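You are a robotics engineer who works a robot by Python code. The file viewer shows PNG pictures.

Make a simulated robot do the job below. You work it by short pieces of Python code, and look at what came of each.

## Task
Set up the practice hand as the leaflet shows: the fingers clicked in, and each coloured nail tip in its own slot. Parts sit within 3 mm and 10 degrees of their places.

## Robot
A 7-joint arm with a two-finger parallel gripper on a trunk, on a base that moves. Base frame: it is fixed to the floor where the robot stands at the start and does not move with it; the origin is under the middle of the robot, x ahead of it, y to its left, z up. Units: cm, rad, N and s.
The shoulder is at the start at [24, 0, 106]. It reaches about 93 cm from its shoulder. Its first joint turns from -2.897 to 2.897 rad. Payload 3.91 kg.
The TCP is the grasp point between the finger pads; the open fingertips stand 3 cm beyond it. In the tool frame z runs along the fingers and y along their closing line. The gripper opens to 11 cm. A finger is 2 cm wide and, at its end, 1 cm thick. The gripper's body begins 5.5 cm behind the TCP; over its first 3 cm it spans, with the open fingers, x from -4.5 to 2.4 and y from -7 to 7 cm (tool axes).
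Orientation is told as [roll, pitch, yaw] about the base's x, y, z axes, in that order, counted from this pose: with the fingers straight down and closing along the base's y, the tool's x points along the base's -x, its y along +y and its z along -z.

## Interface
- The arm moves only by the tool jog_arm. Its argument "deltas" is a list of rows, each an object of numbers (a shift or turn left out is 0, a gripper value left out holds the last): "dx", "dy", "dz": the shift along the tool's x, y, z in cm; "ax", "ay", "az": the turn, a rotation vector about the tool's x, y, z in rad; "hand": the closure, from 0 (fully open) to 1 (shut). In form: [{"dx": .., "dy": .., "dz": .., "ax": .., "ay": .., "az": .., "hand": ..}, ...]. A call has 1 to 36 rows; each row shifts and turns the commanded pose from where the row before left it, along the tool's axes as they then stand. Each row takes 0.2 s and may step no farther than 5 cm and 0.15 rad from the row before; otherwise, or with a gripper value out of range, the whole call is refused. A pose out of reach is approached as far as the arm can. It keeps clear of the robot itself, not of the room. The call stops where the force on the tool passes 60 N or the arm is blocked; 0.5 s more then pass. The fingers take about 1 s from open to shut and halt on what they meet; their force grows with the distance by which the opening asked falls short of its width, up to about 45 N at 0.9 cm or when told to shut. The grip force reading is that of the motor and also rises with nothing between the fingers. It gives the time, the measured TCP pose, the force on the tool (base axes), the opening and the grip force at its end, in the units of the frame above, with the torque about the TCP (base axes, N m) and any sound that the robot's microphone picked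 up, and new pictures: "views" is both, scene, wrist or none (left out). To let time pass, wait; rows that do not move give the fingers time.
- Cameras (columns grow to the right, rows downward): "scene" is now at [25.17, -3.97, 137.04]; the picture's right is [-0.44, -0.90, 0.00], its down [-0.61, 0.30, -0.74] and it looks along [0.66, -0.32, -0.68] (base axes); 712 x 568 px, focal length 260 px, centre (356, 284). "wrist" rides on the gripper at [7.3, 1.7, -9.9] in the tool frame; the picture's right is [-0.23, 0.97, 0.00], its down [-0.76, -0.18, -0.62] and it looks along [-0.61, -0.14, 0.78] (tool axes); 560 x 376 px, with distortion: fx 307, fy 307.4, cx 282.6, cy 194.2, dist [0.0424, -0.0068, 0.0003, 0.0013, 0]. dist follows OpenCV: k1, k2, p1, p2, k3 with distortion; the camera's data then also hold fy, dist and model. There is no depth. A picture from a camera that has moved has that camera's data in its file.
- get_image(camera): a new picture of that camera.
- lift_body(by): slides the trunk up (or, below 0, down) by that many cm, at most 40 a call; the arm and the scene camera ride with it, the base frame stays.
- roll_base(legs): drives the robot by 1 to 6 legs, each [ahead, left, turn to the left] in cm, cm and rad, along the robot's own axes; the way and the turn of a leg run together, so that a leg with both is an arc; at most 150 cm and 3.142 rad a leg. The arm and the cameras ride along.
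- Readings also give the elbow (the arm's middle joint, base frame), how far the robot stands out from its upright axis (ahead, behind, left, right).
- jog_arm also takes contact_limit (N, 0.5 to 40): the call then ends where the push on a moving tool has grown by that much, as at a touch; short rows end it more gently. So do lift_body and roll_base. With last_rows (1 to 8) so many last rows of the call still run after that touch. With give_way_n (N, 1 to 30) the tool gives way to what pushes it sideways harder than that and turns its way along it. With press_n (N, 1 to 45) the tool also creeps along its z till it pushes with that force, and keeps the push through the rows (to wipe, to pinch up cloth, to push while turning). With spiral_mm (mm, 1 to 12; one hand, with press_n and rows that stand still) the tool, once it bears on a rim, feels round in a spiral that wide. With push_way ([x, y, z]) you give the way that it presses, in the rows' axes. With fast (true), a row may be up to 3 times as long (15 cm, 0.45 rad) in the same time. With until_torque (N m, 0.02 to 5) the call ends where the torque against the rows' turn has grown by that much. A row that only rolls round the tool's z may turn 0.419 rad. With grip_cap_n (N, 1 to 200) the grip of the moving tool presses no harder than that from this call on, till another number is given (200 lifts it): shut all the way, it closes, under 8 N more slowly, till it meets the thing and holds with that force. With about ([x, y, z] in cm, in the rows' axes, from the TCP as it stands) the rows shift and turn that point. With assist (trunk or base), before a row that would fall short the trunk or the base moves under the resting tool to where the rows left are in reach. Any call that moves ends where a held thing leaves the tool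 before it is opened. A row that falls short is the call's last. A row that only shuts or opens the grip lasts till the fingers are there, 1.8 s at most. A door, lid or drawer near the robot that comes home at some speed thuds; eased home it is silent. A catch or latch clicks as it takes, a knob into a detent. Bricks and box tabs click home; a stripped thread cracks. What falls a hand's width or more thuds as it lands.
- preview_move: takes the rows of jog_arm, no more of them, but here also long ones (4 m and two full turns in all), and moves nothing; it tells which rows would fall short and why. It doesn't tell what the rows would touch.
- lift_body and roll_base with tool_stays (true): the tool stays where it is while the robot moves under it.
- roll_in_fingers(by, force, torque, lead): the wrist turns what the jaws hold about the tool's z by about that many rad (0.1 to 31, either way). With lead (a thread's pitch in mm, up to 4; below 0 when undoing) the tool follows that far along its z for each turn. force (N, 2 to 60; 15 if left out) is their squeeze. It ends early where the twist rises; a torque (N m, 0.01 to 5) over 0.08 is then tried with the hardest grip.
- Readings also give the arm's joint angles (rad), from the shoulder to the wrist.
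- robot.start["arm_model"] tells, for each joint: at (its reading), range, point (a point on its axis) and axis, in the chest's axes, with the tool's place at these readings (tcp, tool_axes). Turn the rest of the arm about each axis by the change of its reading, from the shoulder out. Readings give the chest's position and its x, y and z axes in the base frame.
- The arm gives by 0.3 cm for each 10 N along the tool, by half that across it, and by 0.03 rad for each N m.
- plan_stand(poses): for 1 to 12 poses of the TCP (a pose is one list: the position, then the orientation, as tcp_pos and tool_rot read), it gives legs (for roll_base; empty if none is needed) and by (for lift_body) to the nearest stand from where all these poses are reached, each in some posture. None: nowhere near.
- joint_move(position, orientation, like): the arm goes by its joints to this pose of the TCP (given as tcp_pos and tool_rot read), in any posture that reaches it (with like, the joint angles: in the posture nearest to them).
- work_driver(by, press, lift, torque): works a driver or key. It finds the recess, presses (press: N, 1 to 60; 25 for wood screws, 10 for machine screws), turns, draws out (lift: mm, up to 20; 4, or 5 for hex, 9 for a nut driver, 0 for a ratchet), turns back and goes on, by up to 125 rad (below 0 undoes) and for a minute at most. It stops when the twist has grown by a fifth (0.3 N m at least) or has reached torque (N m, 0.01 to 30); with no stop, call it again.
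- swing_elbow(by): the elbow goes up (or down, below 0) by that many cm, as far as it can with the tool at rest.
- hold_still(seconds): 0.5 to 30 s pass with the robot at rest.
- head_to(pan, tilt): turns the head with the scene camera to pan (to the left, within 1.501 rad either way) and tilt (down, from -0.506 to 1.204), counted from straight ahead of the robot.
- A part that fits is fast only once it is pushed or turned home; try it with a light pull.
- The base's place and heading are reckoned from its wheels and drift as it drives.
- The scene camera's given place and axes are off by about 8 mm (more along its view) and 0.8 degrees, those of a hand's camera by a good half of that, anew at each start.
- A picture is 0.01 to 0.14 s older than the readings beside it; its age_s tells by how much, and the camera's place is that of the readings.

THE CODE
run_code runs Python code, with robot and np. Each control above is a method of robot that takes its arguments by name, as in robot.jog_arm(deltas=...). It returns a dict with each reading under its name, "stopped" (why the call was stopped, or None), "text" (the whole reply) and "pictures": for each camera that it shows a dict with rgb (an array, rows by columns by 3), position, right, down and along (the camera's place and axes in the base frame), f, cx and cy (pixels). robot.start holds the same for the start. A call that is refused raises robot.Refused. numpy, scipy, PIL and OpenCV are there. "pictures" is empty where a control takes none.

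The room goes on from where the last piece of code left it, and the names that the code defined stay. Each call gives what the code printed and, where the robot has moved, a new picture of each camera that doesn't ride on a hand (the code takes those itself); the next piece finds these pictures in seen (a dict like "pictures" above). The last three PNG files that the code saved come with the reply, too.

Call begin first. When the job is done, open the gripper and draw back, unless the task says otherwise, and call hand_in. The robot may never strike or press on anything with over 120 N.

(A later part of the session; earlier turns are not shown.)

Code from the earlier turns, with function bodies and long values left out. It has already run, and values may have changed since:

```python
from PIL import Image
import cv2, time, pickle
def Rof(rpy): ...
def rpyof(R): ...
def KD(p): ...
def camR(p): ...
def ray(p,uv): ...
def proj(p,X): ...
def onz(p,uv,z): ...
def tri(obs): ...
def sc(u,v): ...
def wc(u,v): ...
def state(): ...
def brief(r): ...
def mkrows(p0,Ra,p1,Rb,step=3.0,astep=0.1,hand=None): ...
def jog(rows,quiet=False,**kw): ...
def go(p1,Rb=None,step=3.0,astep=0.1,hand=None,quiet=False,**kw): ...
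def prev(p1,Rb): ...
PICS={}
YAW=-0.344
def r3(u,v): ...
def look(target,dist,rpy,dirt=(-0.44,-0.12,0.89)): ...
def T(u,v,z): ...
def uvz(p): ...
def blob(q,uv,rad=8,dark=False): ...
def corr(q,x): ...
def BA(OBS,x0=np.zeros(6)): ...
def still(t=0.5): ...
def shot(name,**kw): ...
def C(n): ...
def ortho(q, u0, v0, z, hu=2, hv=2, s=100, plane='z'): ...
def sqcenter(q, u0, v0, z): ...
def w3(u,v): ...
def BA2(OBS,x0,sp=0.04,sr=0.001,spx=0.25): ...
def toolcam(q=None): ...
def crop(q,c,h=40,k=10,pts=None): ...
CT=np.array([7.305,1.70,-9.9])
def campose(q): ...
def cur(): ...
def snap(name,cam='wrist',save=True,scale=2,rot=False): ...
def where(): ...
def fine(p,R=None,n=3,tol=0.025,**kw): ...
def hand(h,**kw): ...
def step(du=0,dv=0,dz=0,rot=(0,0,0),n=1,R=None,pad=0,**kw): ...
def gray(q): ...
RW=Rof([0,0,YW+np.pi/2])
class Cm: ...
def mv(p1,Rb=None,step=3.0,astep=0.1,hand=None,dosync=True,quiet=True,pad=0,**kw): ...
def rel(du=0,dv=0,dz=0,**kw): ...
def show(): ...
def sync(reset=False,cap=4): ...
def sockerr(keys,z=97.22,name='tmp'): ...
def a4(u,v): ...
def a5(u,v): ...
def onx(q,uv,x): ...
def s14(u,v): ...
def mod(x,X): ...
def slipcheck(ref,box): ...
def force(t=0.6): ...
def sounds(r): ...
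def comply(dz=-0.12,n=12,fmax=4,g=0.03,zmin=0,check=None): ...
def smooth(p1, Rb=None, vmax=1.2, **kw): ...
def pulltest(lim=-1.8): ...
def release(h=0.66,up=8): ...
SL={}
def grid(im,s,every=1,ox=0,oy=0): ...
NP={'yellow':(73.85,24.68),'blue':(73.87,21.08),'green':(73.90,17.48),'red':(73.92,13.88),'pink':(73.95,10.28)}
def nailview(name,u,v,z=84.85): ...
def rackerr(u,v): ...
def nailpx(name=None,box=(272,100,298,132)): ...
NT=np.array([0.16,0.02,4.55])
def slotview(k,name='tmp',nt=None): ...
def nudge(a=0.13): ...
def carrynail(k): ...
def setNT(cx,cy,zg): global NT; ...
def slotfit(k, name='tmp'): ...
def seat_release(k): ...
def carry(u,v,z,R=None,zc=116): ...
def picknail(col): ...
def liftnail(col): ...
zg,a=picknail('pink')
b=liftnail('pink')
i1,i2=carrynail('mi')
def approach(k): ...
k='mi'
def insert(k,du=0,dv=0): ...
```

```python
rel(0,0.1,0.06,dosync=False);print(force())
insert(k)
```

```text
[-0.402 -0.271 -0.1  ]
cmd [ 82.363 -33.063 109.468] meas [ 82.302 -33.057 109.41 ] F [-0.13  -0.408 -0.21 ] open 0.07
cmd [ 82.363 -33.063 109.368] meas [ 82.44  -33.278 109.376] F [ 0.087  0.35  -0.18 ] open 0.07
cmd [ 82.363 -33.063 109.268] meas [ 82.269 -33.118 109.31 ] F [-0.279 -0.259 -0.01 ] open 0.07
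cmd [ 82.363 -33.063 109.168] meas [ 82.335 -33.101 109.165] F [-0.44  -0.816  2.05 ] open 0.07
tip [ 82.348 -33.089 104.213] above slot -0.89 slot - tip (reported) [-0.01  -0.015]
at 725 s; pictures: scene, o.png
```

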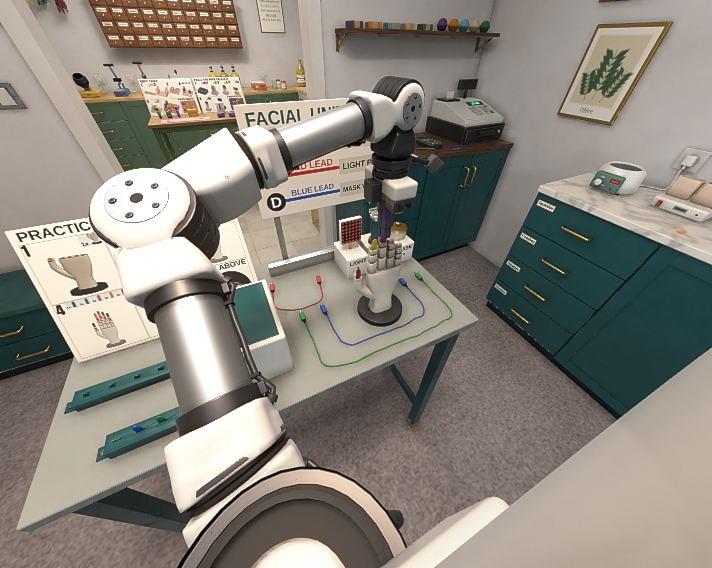

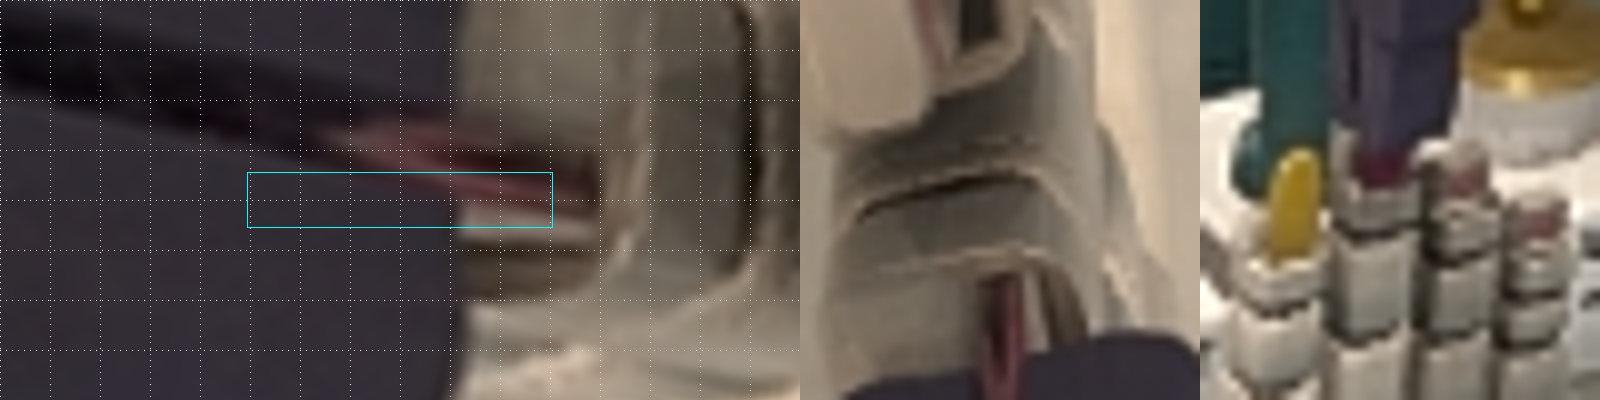

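```python
Image.fromarray(seat_release('mi')).save('o3.png')
zg,a=picknail('green');print(zg)
Image.fromarray(a).save('o.png')
```

```text
cmd [ 82.363 -33.063 109.088] meas [ 82.32  -33.106 109.167] F [ 0.247 -0.453  2.92 ] open 0.07
cmd [ 82.363 -33.077 109.008] meas [ 82.306 -33.105 109.167] F [ 0.407 -0.247  4.52 ] open 0.07
before release [-0.107 -0.293  0.24 ]
cmd [ 82.309 -33.102 109.172] meas [ 82.309 -33.102 109.172] mrad [-1.769 -2.894  0.103] F [0.221 0.037 0.29 ] T [-0.02   0.056 -0.04 ] open 1.58 0.0
cmd [73.892 17.558 90.053] meas [73.869 17.492 90.212] mrad [0.523 1.272 0.337] F [ 0.35  -0.087 -0.04 ] T [-0.019 -0.007 -0.04 ] open 1.78 0.1
rack centre - tcp 0.111 width 3.49
cmd [73.874 17.584 88.169] meas [73.797 17.598 88.227] mrad [1.123 0.457 0.584] F [ 0.374  0.23  -0.23 ] T [ 0.    0.   -0.01] open 1.78 0.2
rack centre - tcp 0.178 width 3.5
rack centre - tcp 0.078 width 3.47
rack centre - tcp 0.078 width 3.47
rack centre - tcp -0.086 width 3.48
88.16949318271028
at 753 s; pictures: scene, o3.png, o.png
```

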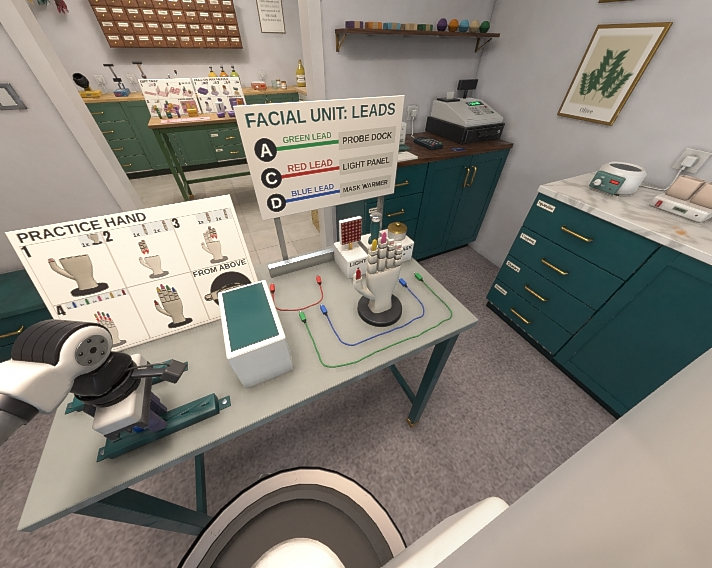

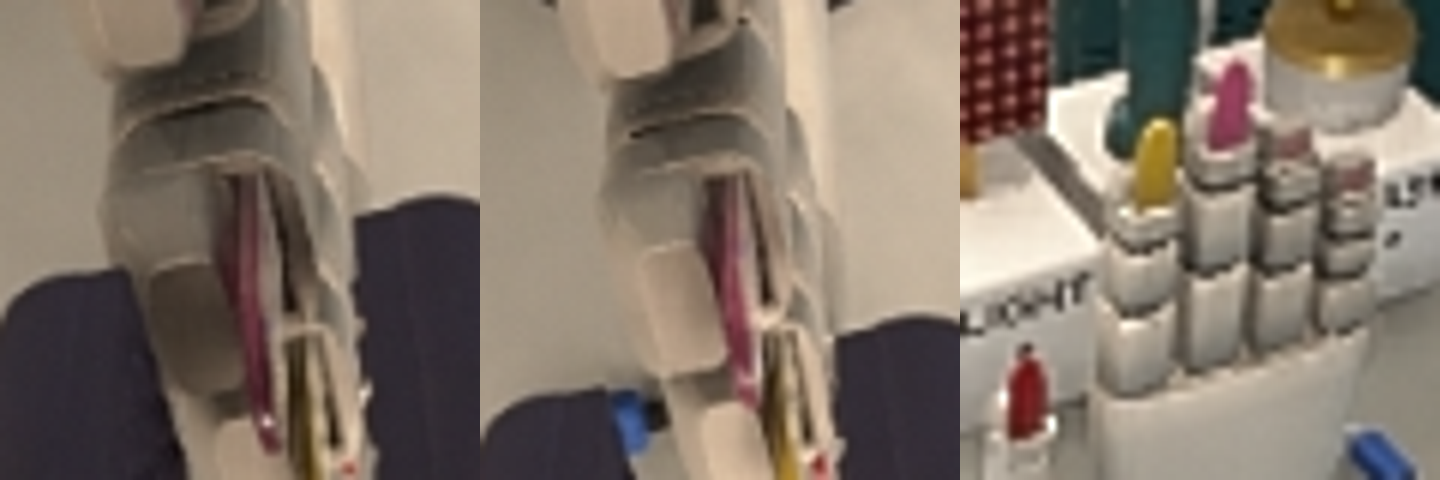

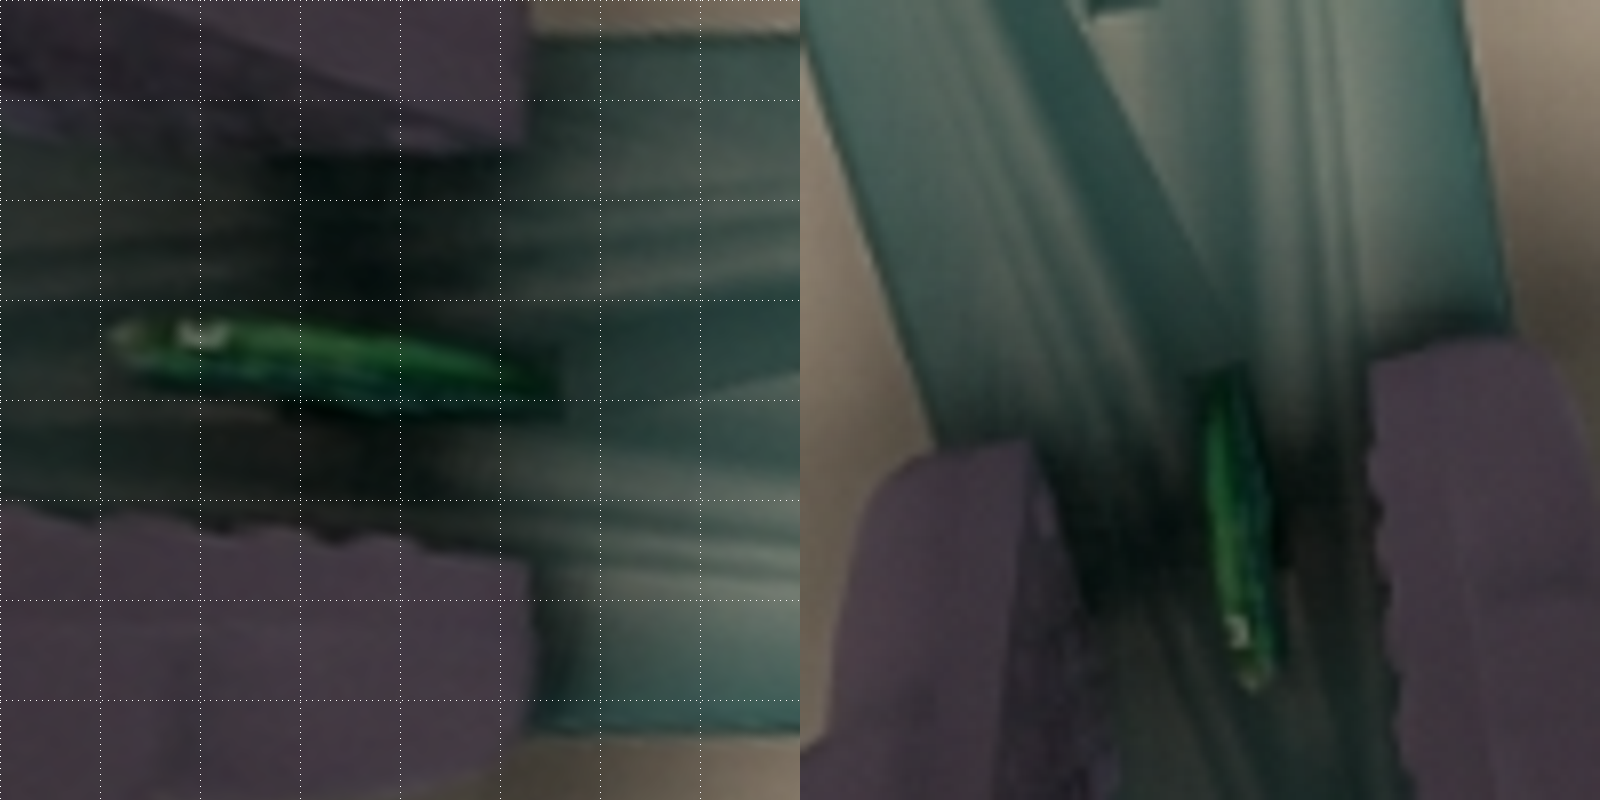

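```python
u,v=NP['green']
for i in range(5):
    e=rackerr(u,v)
    if abs(e)<0.045: break
    rel(du=e*0.5,dosync=False);still()
p,R=cur();zg=0.6*Cm.p[2]+0.4*p[2]
b=liftnail('green');i1,i2=carrynail('ri')
Image.fromarray(np.hstack([np.vstack([b,i1]),i2])).save('o2.png')
```

```text
rack centre - tcp -0.042 width 3.49
cmd [74.048 17.584 88.169] meas [74.018 17.434 88.169] mrad [0.055 0.823 0.534] F [-0.32   0.151 -0.27 ] T [-0.015 -0.016  0.04 ] open 0.0 44.9
cmd [74.048 17.584 88.669] meas [73.908 17.585 88.826] mrad [0.016 2.666 1.383] F [-1.396 -0.819 -0.59 ] T [-0.036  0.072 -0.07 ] open 0.0 45.3
cmd [74.063 17.578 90.703] meas [74.107 17.559 90.802] mrad [ 0.763  2.013 -0.177] F [-0.146  0.171 -0.26 ] T [-0.019 -0.007  0.   ] open 0.0 45.3
cmd [ 73.863  17.497 114.   ] meas [ 73.753  17.55  113.999] mrad [ 2.443 -0.598  0.856] F [0.149 0.415 0.39 ] T [-0.006 -0.013  0.   ] open 0.0 44.9
cmd [ 78.084  -8.95  115.52 ] meas [ 78.068  -8.931 115.582] mrad [ 0.694  1.886 -0.824] F [ 0.145 -0.256 -0.34 ] T [-0.016  0.015 -0.02 ] open 0.0 45.5
cmd [ 82.247 -32.391 115.52 ] meas [ 82.045 -32.333 115.582] mrad [1.618 0.152 0.442] F [0.028 0.159 0.17 ] T [ 0.02  -0.025  0.05 ] open 0.0 44.4
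at 784 s; pictures: scene, o2.png
```

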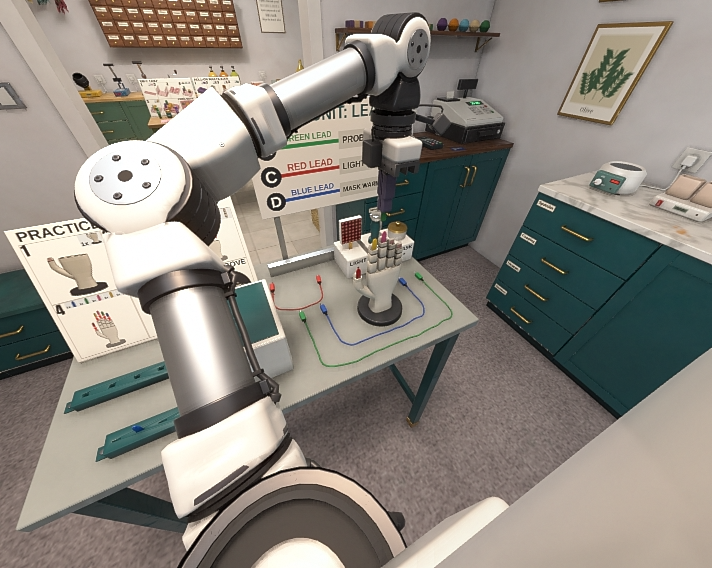

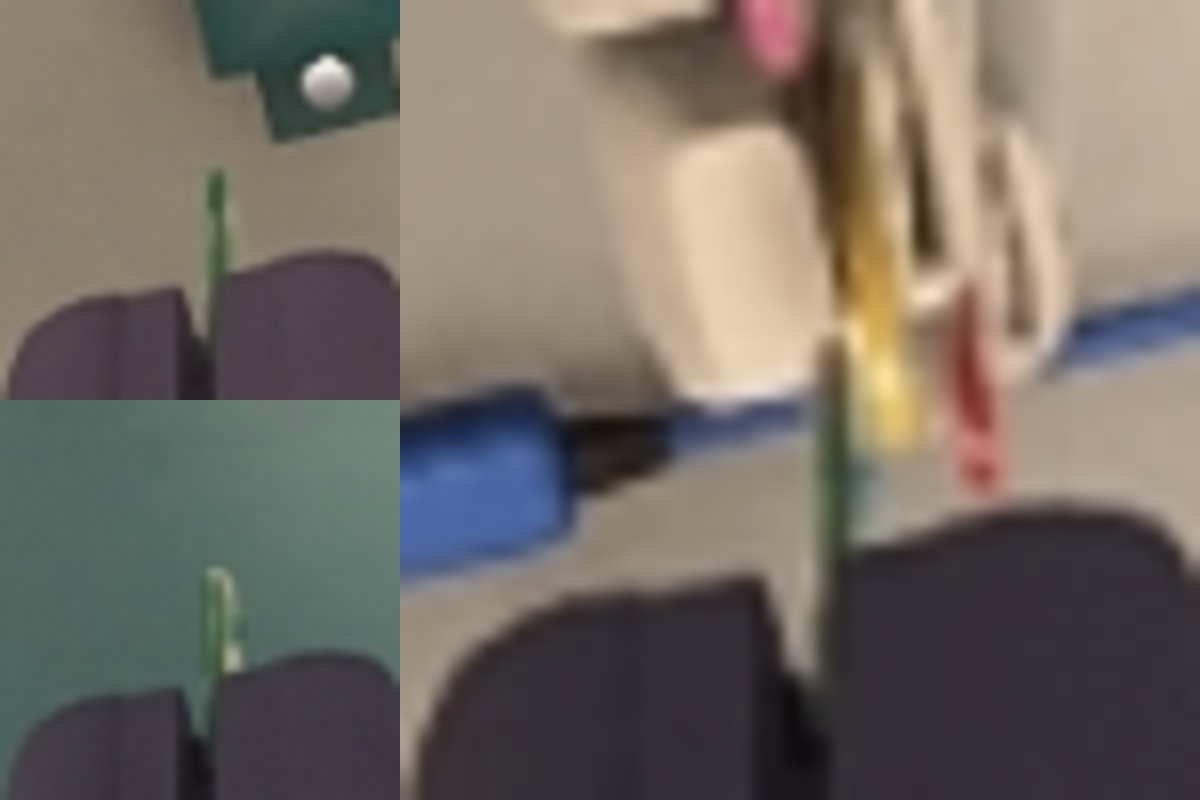

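```python
SL['ri'][2]=103.75;SL['li'][2]=101.9
setNT(434,337,zg);k='ri';e=approach(k)
```

```text
NT [-0.096 -0.002  4.979]
cmd [ 82.302 -35.51  112.219] meas [ 82.175 -35.519 112.188] mrad [-0.072  0.869  0.467] F [-0.323  0.606 -0.24 ] T [-0.009 -0.003 -0.02 ] open 0.0 44.8
tip [ 82.172 -35.423 107.209] above slot 3.46 slot - tip (reported) [0.142 0.013]
slot - tip (seen) [0.18 0.09] score 0.3
cmd [ 82.428 -35.447 110.919] meas [ 82.514 -35.504 111.007] mrad [2.31  0.223 0.368] F [ 0.044 -0.005  0.23 ] T [ 0.02  -0.025  0.01 ] open 0.0 45.6
tip [ 82.515 -35.397 106.027] above slot 2.28 slot - tip (reported) [-0.2   -0.014]
slot - tip (seen) [-0.1  -0.02] score 0.31
cmd [ 82.378 -35.457 109.819] meas [ 82.351 -35.406 109.908] mrad [-0.064  1.194 -0.727] F [ 0.22  -0.081  0.16 ] T [0.025 0.02  0.   ] open 0.0 44.9
tip [ 82.347 -35.311 104.928] above slot 1.18 slot - tip (reported) [-0.033 -0.1  ]
slot - tip (seen) [ 0.02 -0.02] score 0.34
cmd [ 82.386 -35.465 109.169] meas [ 82.291 -35.423 109.176] mrad [0.889 0.277 1.578] F [-0.108  0.036  0.05 ] T [-0.038  0.018  0.   ] open 0.0 44.6
tip [ 82.291 -35.322 104.197] above slot 0.45 slot - tip (reported) [ 0.024 -0.088]
slot - tip (seen) [ 0.05 -0.09] score 0.3
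at 795 s; pictures: scene, o.png
```

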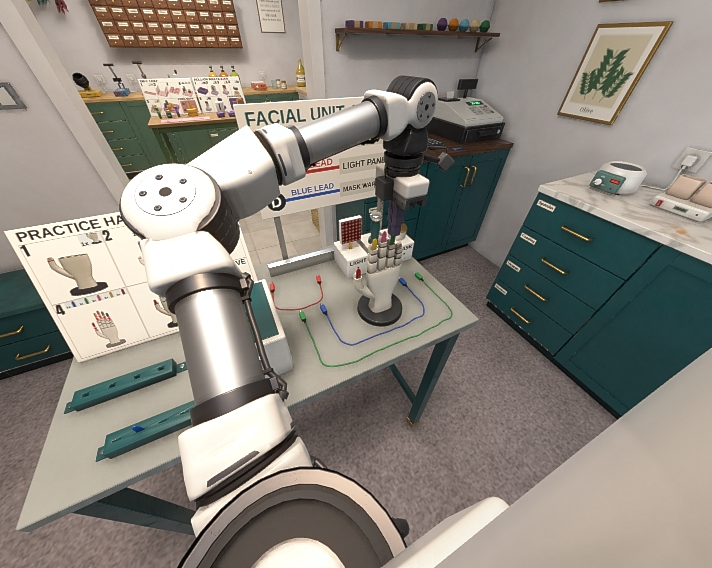

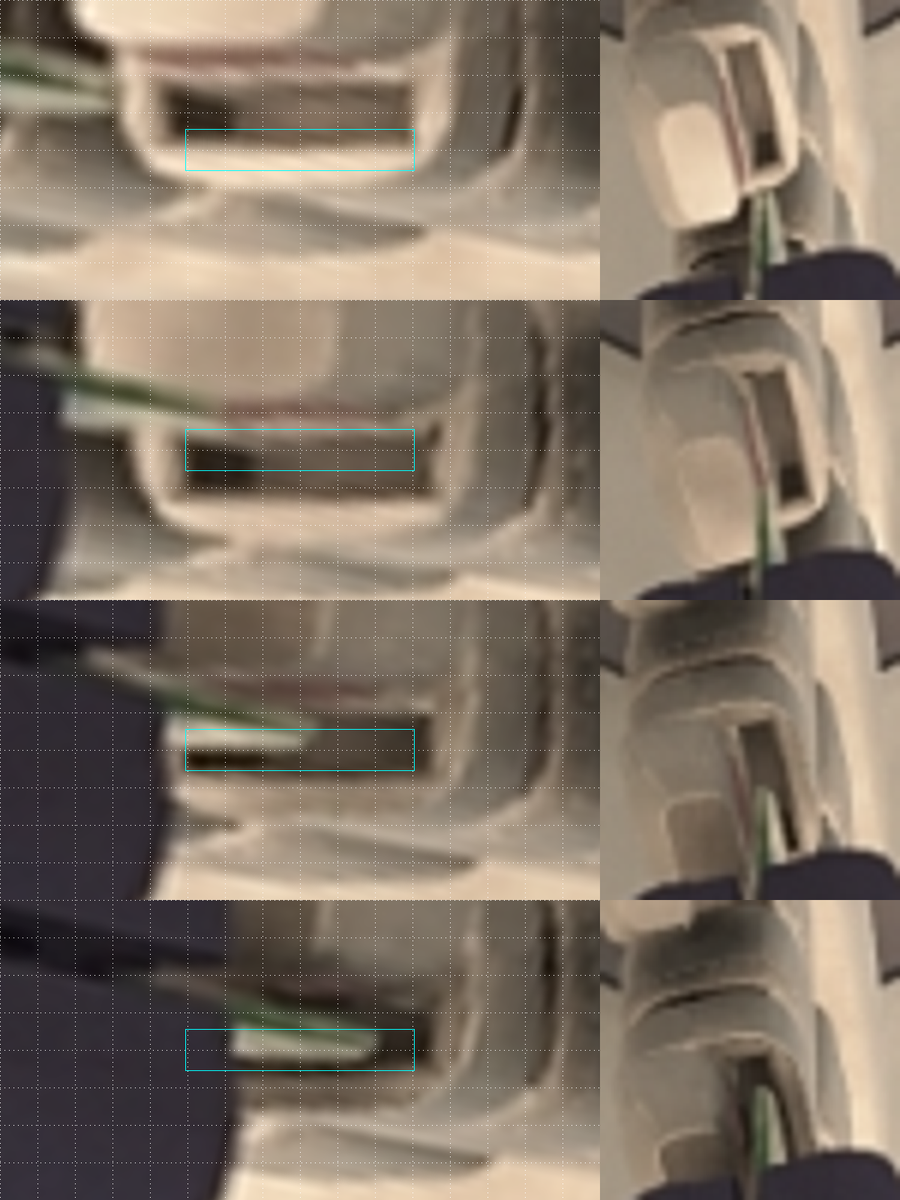

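```python
insert(k,0.0,0.05)
```

```text
cmd [ 82.386 -35.415 108.969] meas [ 82.253 -35.472 108.963] F [-0.314 -0.251 -0.07 ] open 0.0
cmd [ 82.386 -35.415 108.869] meas [ 82.219 -35.503 108.871] F [-0.32   0.448 -0.15 ] open 0.0
cmd [ 82.386 -35.415 108.769] meas [ 82.29  -35.529 108.851] F [ 0.023 -0.034 -0.17 ] open 0.0
cmd [ 82.386 -35.415 108.669] meas [ 82.273 -35.369 108.672] F [-0.09  -0.372  0.25 ] open 0.0
cmd [ 82.386 -35.415 108.569] meas [ 82.272 -35.369 108.672] F [-0.321 -0.2    0.41 ] open 0.0
cmd [ 82.386 -35.415 108.469] meas [ 82.361 -35.394 108.524] F [ 0.378 -0.491  0.1  ] open 0.0
cmd [ 82.386 -35.43  108.369] meas [ 82.319 -35.496 108.381] F [-0.561  0.468  0.02 ] open 0.0
cmd [ 82.369 -35.416 108.269] meas [ 82.407 -35.49  108.324] F [ 0.262 -0.82   0.34 ] open 0.0
cmd [ 82.369 -35.44  108.169] meas [ 82.446 -35.501 108.296] F [ 0.267 -0.329  0.28 ] open 0.0
cmd [ 82.369 -35.44  108.069] meas [ 82.302 -35.353 108.126] F [-0.661 -1.713  0.46 ] open 0.0
cmd [ 82.349 -35.492 107.969] meas [ 82.363 -35.427 108.054] F [-0.231 -0.157  0.05 ] open 0.0
cmd [ 82.349 -35.492 107.869] meas [ 82.242 -35.532 107.936] F [ 1.133 -0.614  3.24 ] open 0.0
tip [ 82.254 -35.441 102.957] above slot -0.79 slot - tip (reported) [0.061 0.03 ]
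at 809 s; pictures: scene, o.png
```

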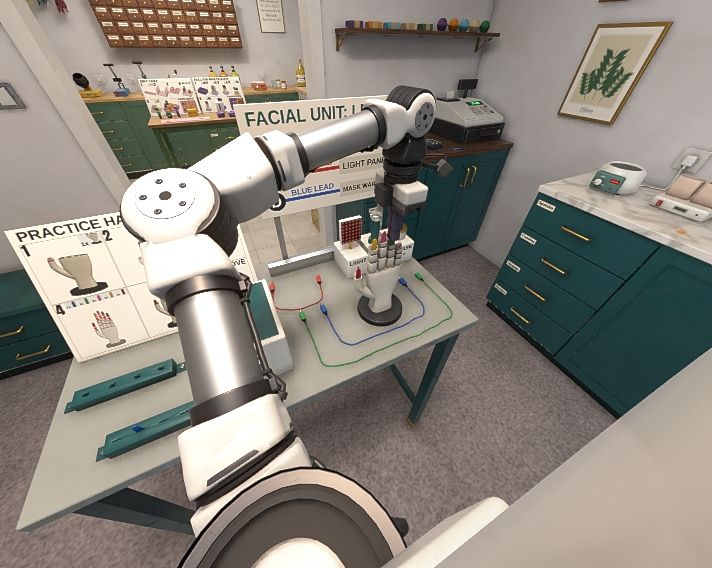

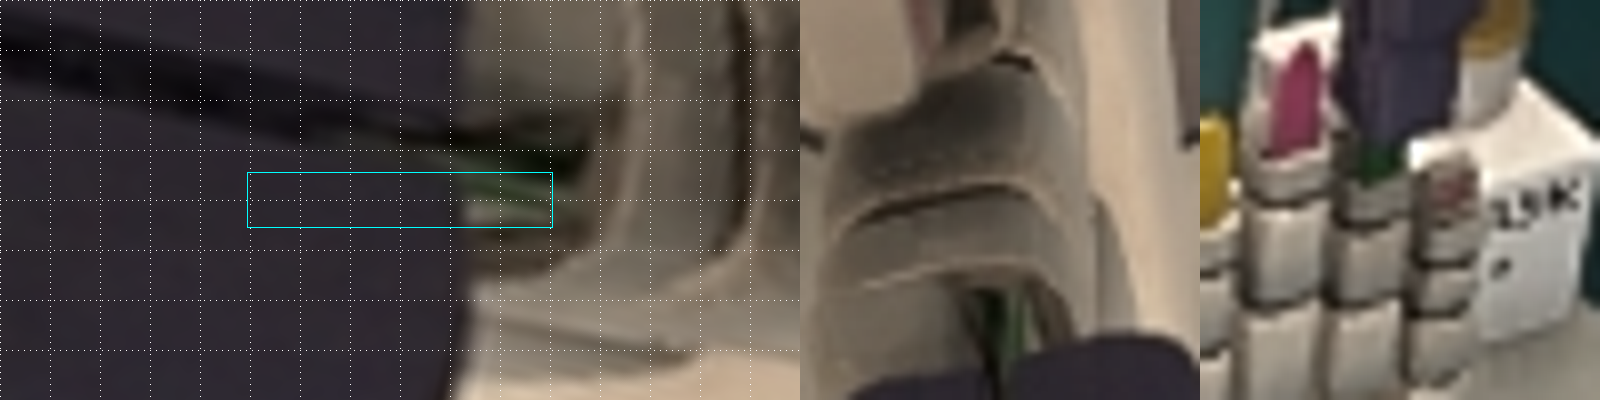

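```python
Image.fromarray(seat_release('ri')).save('o3.png')
zg,a=picknail('blue');print(zg)
u,v=NP['blue'];rackerr(u,v)
Image.fromarray(a).save('o.png')
```

```text
cmd [ 82.38  -35.492 107.789] meas [ 82.242 -35.537 107.939] F [ 0.864 -0.604  4.49 ] open 0.0
before release [0.118 0.085 0.04 ]
cmd [ 82.37  -35.428 107.942] meas [ 82.37  -35.428 107.942] mrad [0.395 0.36  2.337] F [ 0.054 -0.151 -0.03 ] T [-0.023  0.034 -0.01 ] open 1.51 0.0
cmd [73.846 21.157 90.006] meas [73.773 21.086 90.022] mrad [ 2.785 -1.161 -6.35 ] F [-0.239 -0.043  0.21 ] T [0.012 0.026 0.01 ] open 1.69 0.0
rack centre - tcp 0.147 width 3.49
cmd [73.819 21.17  88.142] meas [73.667 21.139 88.118] mrad [ 1.175  0.27  -7.31 ] F [0.247 0.11  0.22 ] T [-0.009 -0.003  0.01 ] open 1.69 0.1
rack centre - tcp 0.253 width 3.47
rack centre - tcp 0.032 width 3.45
88.10759023572487
rack centre - tcp 0.032 width 3.45
at 834 s; pictures: scene, o3.png, o.png
```

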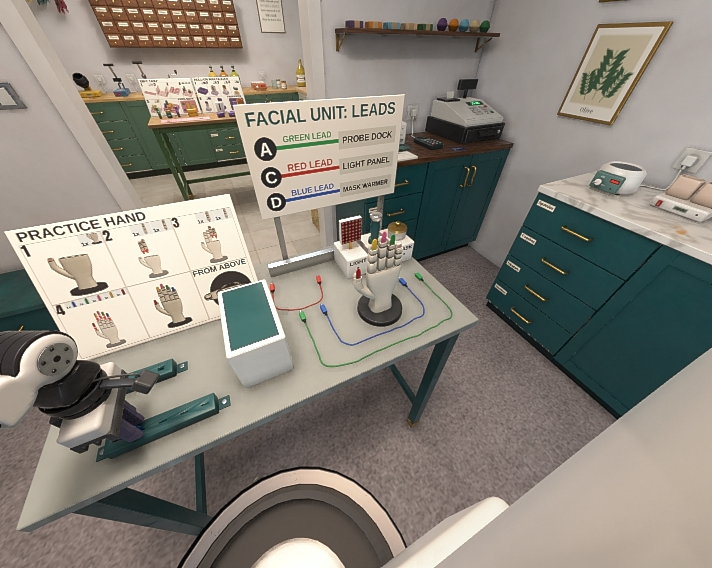

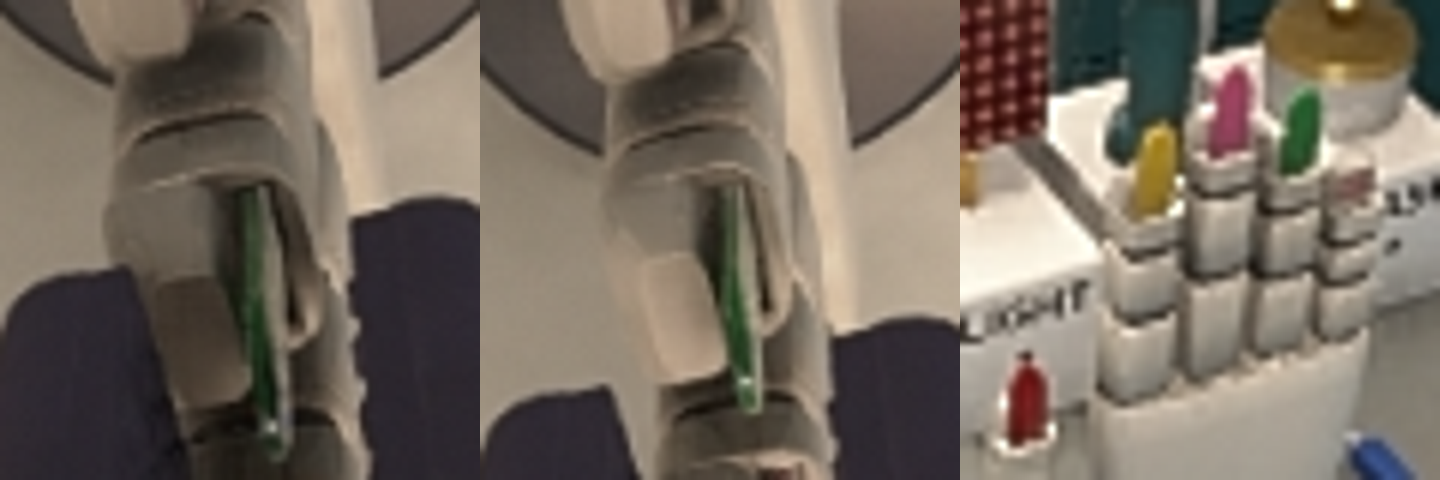

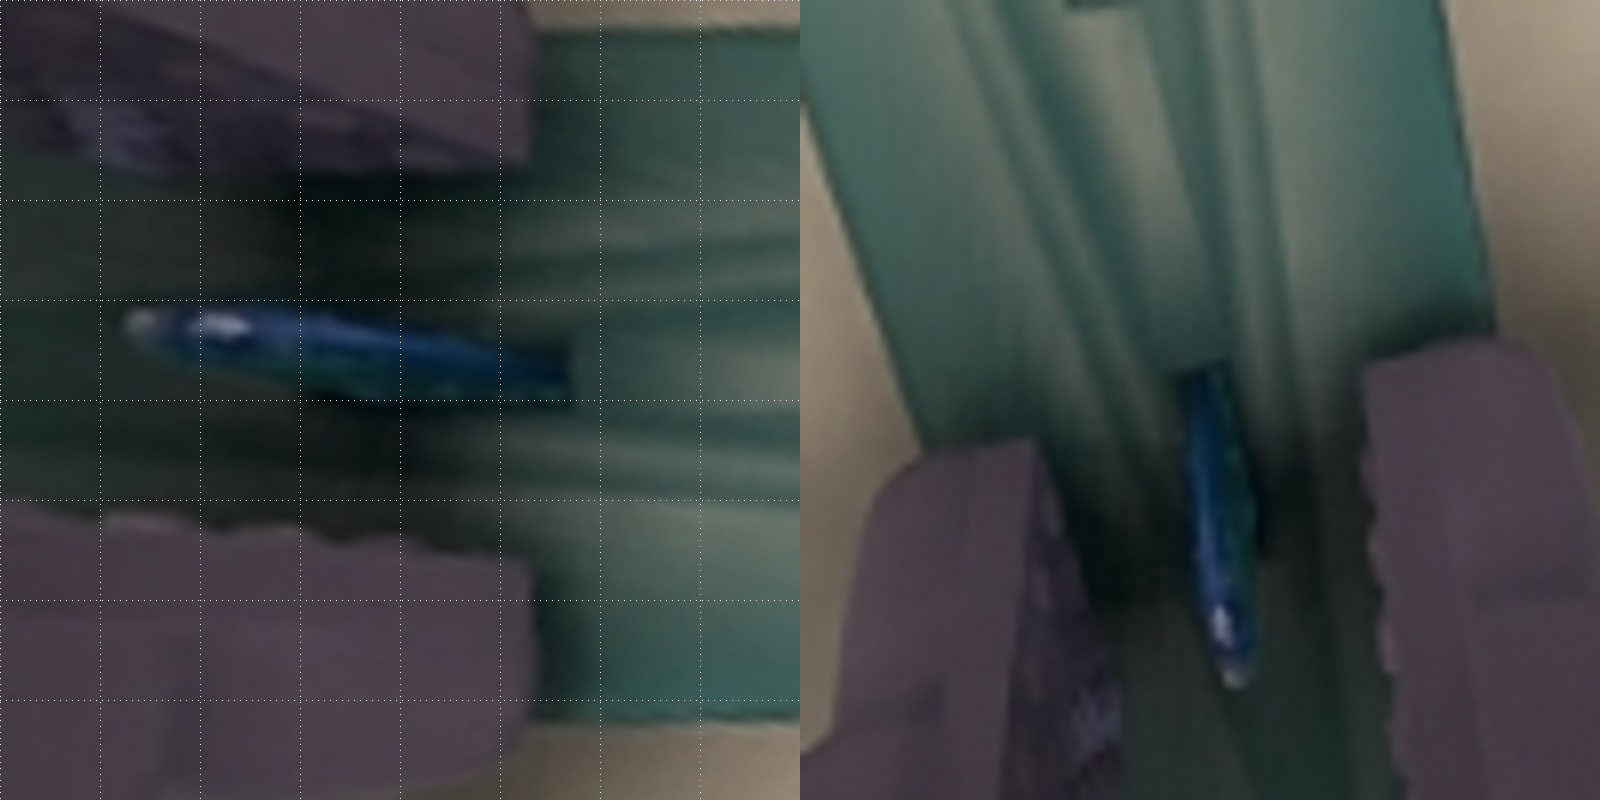

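```python
b=liftnail('blue');i1,i2=carrynail('li')
Image.fromarray(np.hstack([np.vstack([b,i1]),i2])).save('o2.png')
```

```text
cmd [73.969 21.17  88.142] meas [73.821 21.084 88.164] mrad [ 0.523 -0.361 -1.373] F [ 0.816 -0.143  0.39 ] T [-0.034 -0.023 -0.01 ] open 0.07 16.8
cmd [73.969 21.17  88.642] meas [74.006 20.982 88.674] mrad [ 1.952 -0.088  0.537] F [ 0.115 -0.203 -0.21 ] T [ 0.019  0.007 -0.04 ] open 0.07 16.8
cmd [73.991 21.147 90.676] meas [74.058 21.078 90.776] mrad [ 1.108  1.303 -0.528] F [ 0.127 -0.029  0.18 ] T [-0.003  0.009 -0.01 ] open 0.07 16.6
cmd [ 73.894  21.095 113.969] meas [ 73.964  21.139 113.875] mrad [ 0.52  -0.431 -0.325] F [-0.088  0.393 -0.03 ] T [-0.029  0.021  0.   ] open 0.07 17.2
cmd [ 78.124  -8.297 115.502] meas [ 78.148  -8.294 115.508] mrad [ 1.206  0.546 -0.159] F [-0.161 -0.291  0.04 ] T [ 0.012  0.026 -0.01 ] open 0.07 17.1
cmd [ 82.319 -34.682 115.471] meas [ 82.264 -34.654 115.385] mrad [0.955 1.142 1.311] F [-0.253 -0.271  0.12 ] T [ 0.034  0.023 -0.01 ] open 0.07 16.4
at 867 s; pictures: scene, o2.png
```

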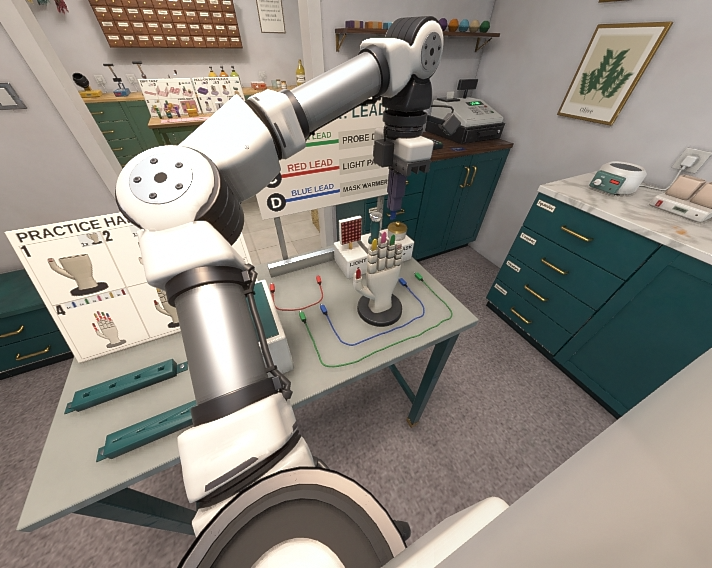

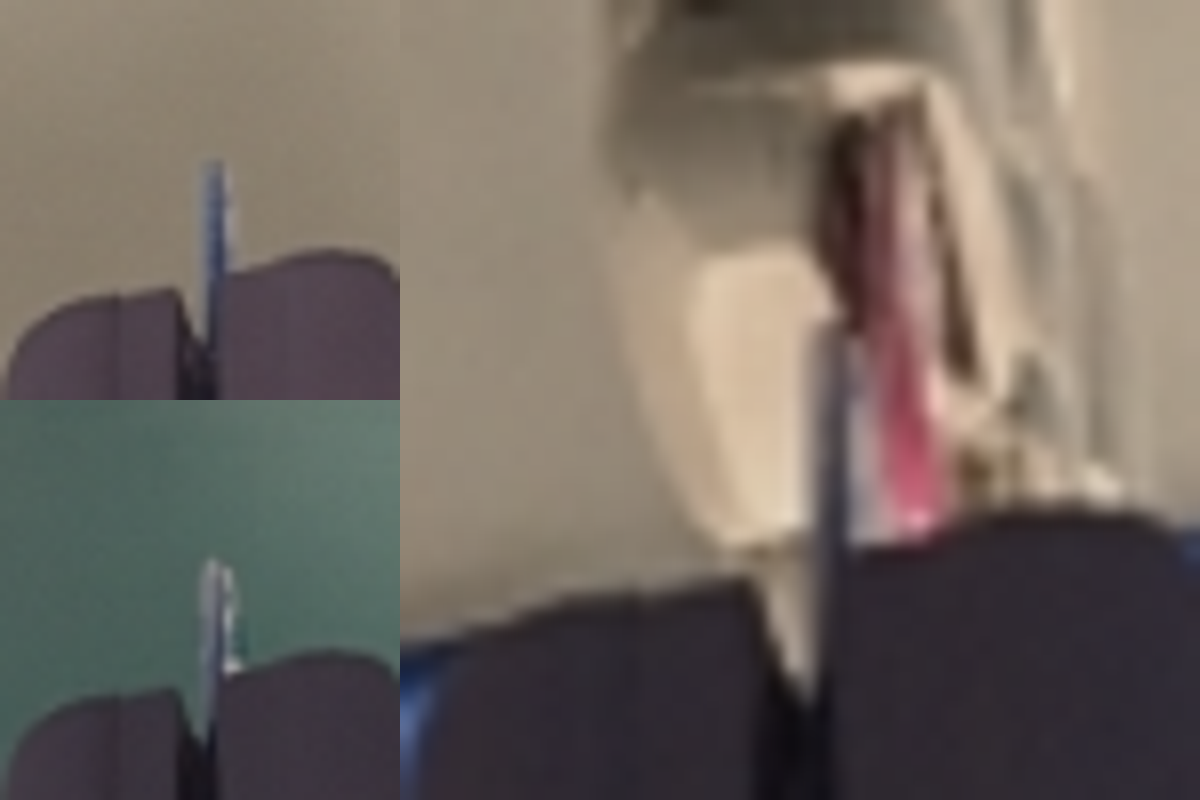

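```python
setNT(430,320,88.14);k='li';e=approach(k)
```

```text
NT [-0.023  0.001  4.95 ]
cmd [ 82.36  -37.727 110.363] meas [ 82.336 -37.765 110.401] mrad [0.231 0.687 0.162] F [-0.068 -0.226 -0.02 ] T [-0.013  0.006  0.03 ] open 0.07 16.9
tip [ 82.332 -37.741 105.451] above slot 3.55 slot - tip (reported) [0.006 0.05 ]
slot - tip (seen) [0.01 0.09] score 0.26
cmd [ 82.367 -37.664 109.063] meas [ 82.362 -37.645 109.102] mrad [1.7   0.543 0.371] F [ 0.016 -0.015 -0.21 ] T [-0.05  -0.007  0.04 ] open 0.07 16.9
tip [ 82.359 -37.613 104.152] above slot 2.25 slot - tip (reported) [-0.021 -0.078]
slot - tip (seen) [-0.06 -0.02] score 0.25
cmd [ 82.337 -37.674 107.963] meas [ 82.259 -37.703 107.833] mrad [ 0.731  1.491 -0.474] F [-0.098 -0.29  -0.1  ] T [ 0.013 -0.006  0.02 ] open 0.07 17.4
tip [ 82.251 -37.676 102.883] above slot 0.98 slot - tip (reported) [ 0.087 -0.015]
slot - tip (seen) [ 0.   -0.09] score 0.34
cmd [ 82.337 -37.71  107.313] meas [ 82.276 -37.64  107.325] mrad [ 2.272  1.082 -0.3  ] F [ 0.015  0.313 -0.01 ] T [-0.012 -0.026  0.   ] open 0.07 16.7
tip [ 82.27  -37.605 102.375] above slot 0.47 slot - tip (reported) [ 0.068 -0.086]
slot - tip (seen) [ 0.02 -0.1 ] score 0.39
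at 879 s; pictures: scene, o.png
```

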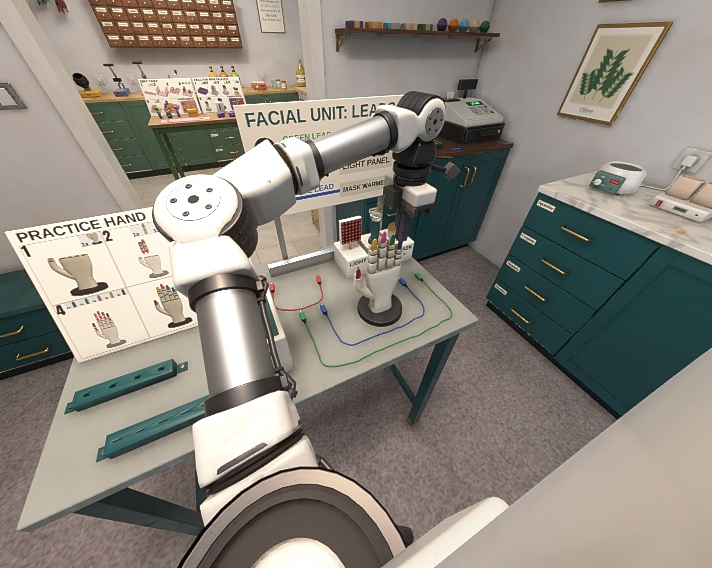

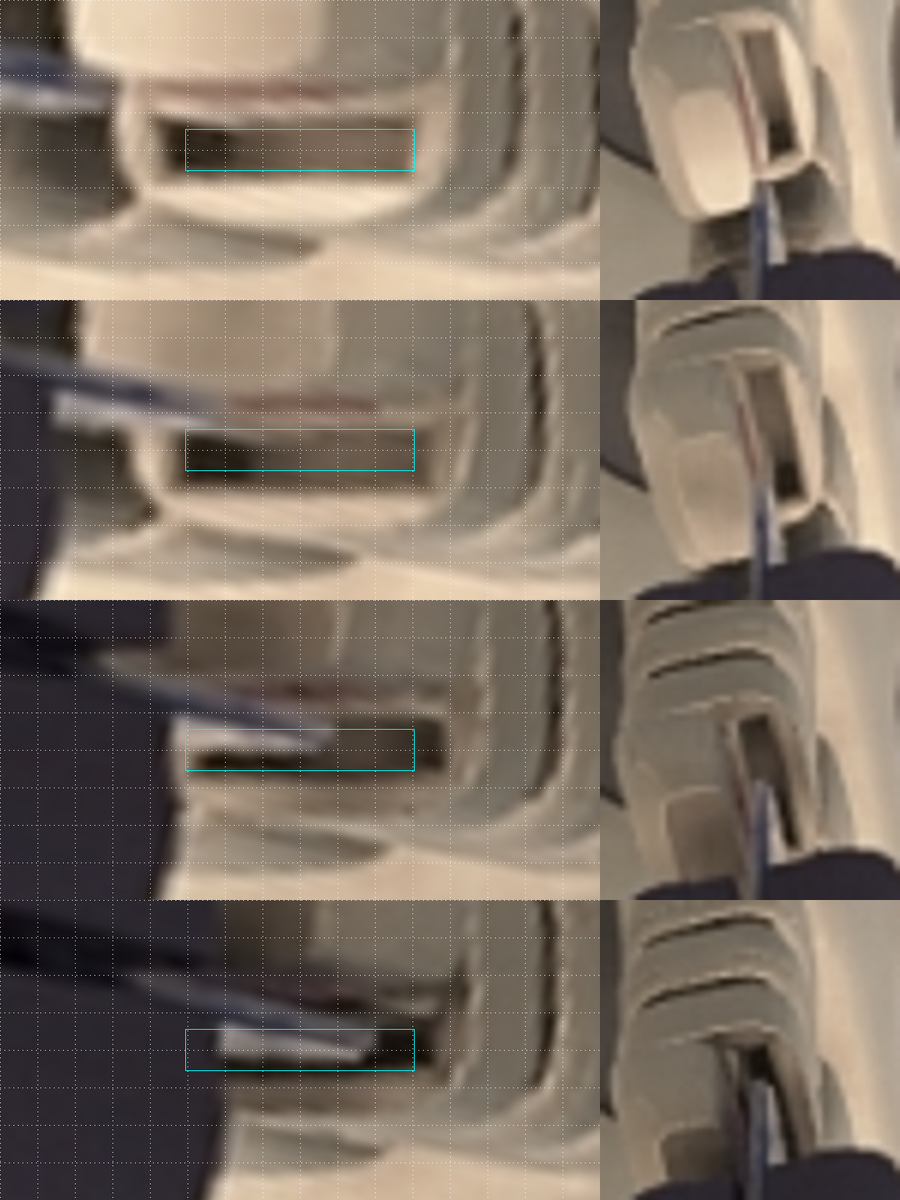

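```python
insert(k,0.0,0.03)
```

```text
cmd [ 82.337 -37.68  107.113] meas [ 82.203 -37.581 107.091] F [ 0.164 -0.281  0.16 ] open 0.07
cmd [ 82.337 -37.68  107.013] meas [ 82.306 -37.836 106.924] F [-0.243  0.115 -0.12 ] open 0.07
cmd [ 82.337 -37.68  106.913] meas [ 82.314 -37.675 106.792] F [ 0.117 -0.447 -0.32 ] open 0.07
cmd [ 82.337 -37.68  106.813] meas [ 82.375 -37.696 106.792] F [-1.159 -0.383 -0.05 ] open 0.07
cmd [ 82.302 -37.68  106.713] meas [ 82.326 -37.524 106.752] F [ 0.555 -3.179  0.06 ] open 0.07
cmd [ 82.319 -37.76  106.613] meas [ 82.246 -37.62  106.748] F [ 0.5   -0.565 -0.07 ] open 0.07
cmd [ 82.334 -37.777 106.513] meas [ 82.307 -37.671 106.681] F [ 0.197 -0.312 -0.12 ] open 0.07
cmd [ 82.334 -37.777 106.413] meas [ 82.368 -37.556 106.513] F [ 0.548 -0.016  0.51 ] open 0.07
cmd [ 82.35  -37.777 106.313] meas [ 82.329 -37.588 106.368] F [ 0.076  0.144 -0.17 ] open 0.07
cmd [ 82.35  -37.777 106.213] meas [ 82.249 -37.648 106.402] F [-0.06  -0.011  0.21 ] open 0.07
cmd [ 82.35  -37.777 106.113] meas [ 82.259 -37.724 106.318] F [ 0.32  -0.002 -0.01 ] open 0.07
cmd [ 82.35  -37.777 106.013] meas [ 82.252 -37.714 106.265] F [ 0.269 -0.158  3.78 ] open 0.07
tip [ 82.255 -37.688 101.315] above slot -0.58 slot - tip (reported) [ 0.083 -0.003]
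at 892 s; pictures: scene, o.png
```

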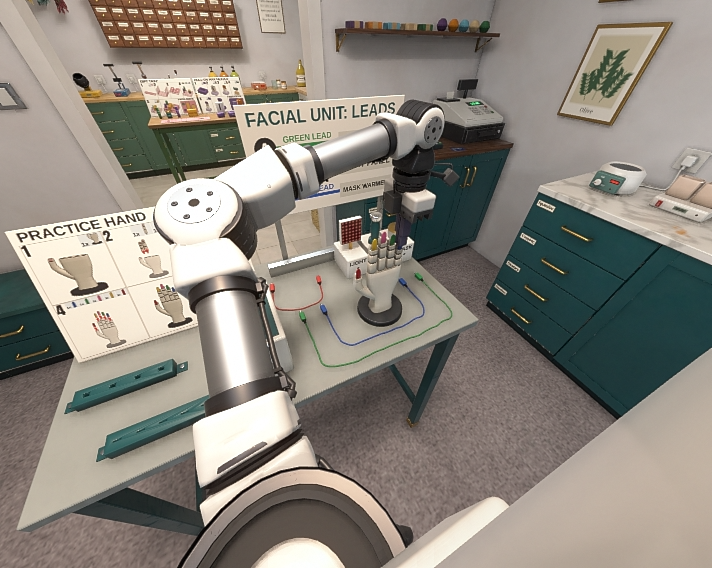

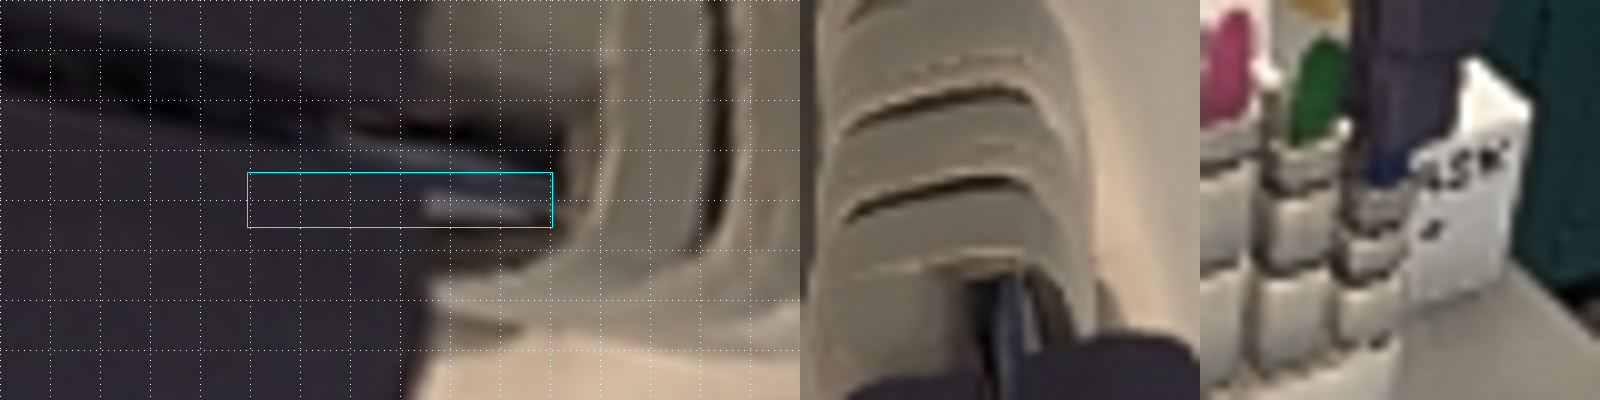

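```python
Image.fromarray(seat_release('li')).save('o3.png')
hand(0,quiet=True)
mv(T(74,-32,117),Rof([0,0,YAW+0.1]))
p1,R1=look(T(82.4,-32.5,102),22,[0,-0.75,YAW+0.1]);print(uvz(p1),uvz(p1+R1@CT))
r=robot.preview_move(deltas=mkrows(Cm.p,Cm.R,p1,R1,4.9,0.149));print(r['text'])
```

```text
cmd [ 82.368 -37.777 105.933] meas [ 82.243 -37.711 106.264] F [ 0.262 -0.108  4.19 ] open 0.07
before release [ 0.603 -0.113  0.5  ]
cmd [ 82.255 -37.716 106.267] meas [ 82.255 -37.716 106.267] mrad [ 1.048  0.401 -0.55 ] F [ 0.081 -0.226 -0.1  ] T [0.015 0.016 0.   ] open 1.58 0.0
[ 74.009 -32.397 107.46 ] [ 61.807 -31.913 109.724]
every row is in reach
at 909 s; pictures: scene, o3.png
```

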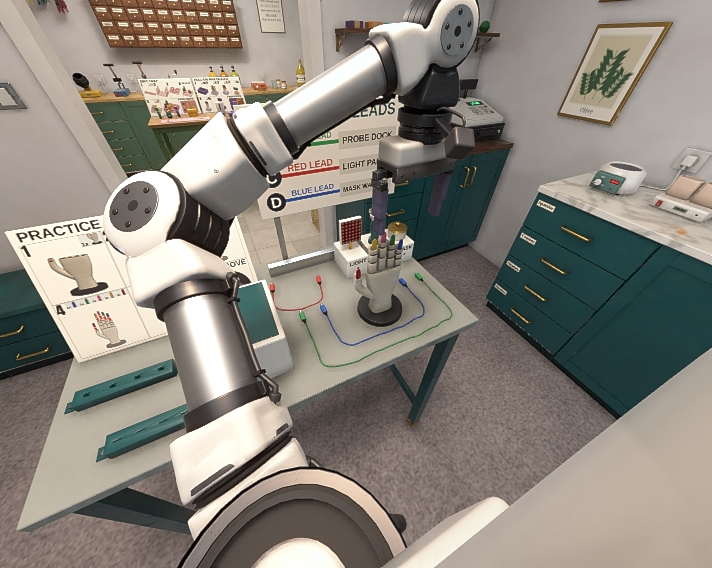

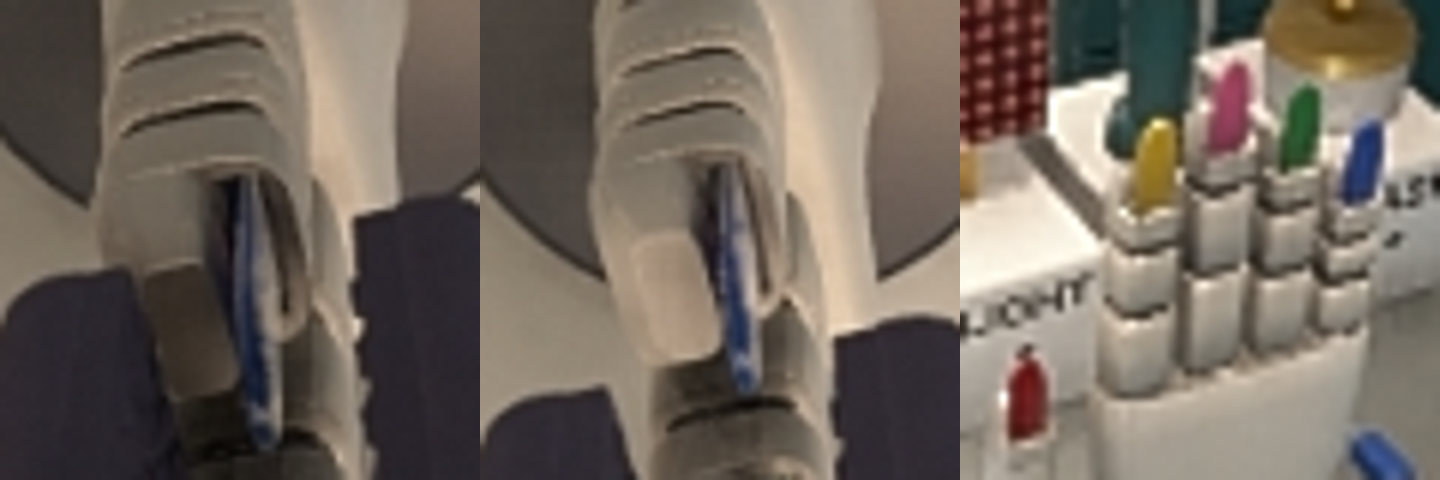

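```python
mv(T(73,-32.4,115),R1,astep=0.08);mv(T(73,-32.4,107.5),R1,step=1.5,contact_limit=4)
q=shot('V1',save=False)
a=grid(ortho(C('V1'),82.15,-32.5,102,7,7.5,60,'u'),60)
# leaflet, rectified on its plane
P0=np.array([106.029,-14.441,94.251]);P1=np.array([101.582,-27.479,94.165]);P2=np.array([112.742,-17.556,104.259])
ex=(P1-P0)/np.linalg.norm(P1-P0);ey=P2-P0;ey-=ex*(ey@ex);ey/=np.linalg.norm(ey)
aa,bb=np.meshgrid(np.linspace(3.5,10,700),np.linspace(-0.8,-8.6,840))
P=(P0+aa[...,None]*ex+bb[...,None]*ey).reshape(-1,3)
m=proj(PICS['L5'],P).reshape(840,700,2).astype('f')
b=cv2.remap(PICS['L5']['rgb'],m[...,0],m[...,1],cv2.INTER_CUBIC)
Image.fromarray(np.hstack([a,b])).save('o.png')
```

```text
at 916 s; pictures: scene, o.png
```

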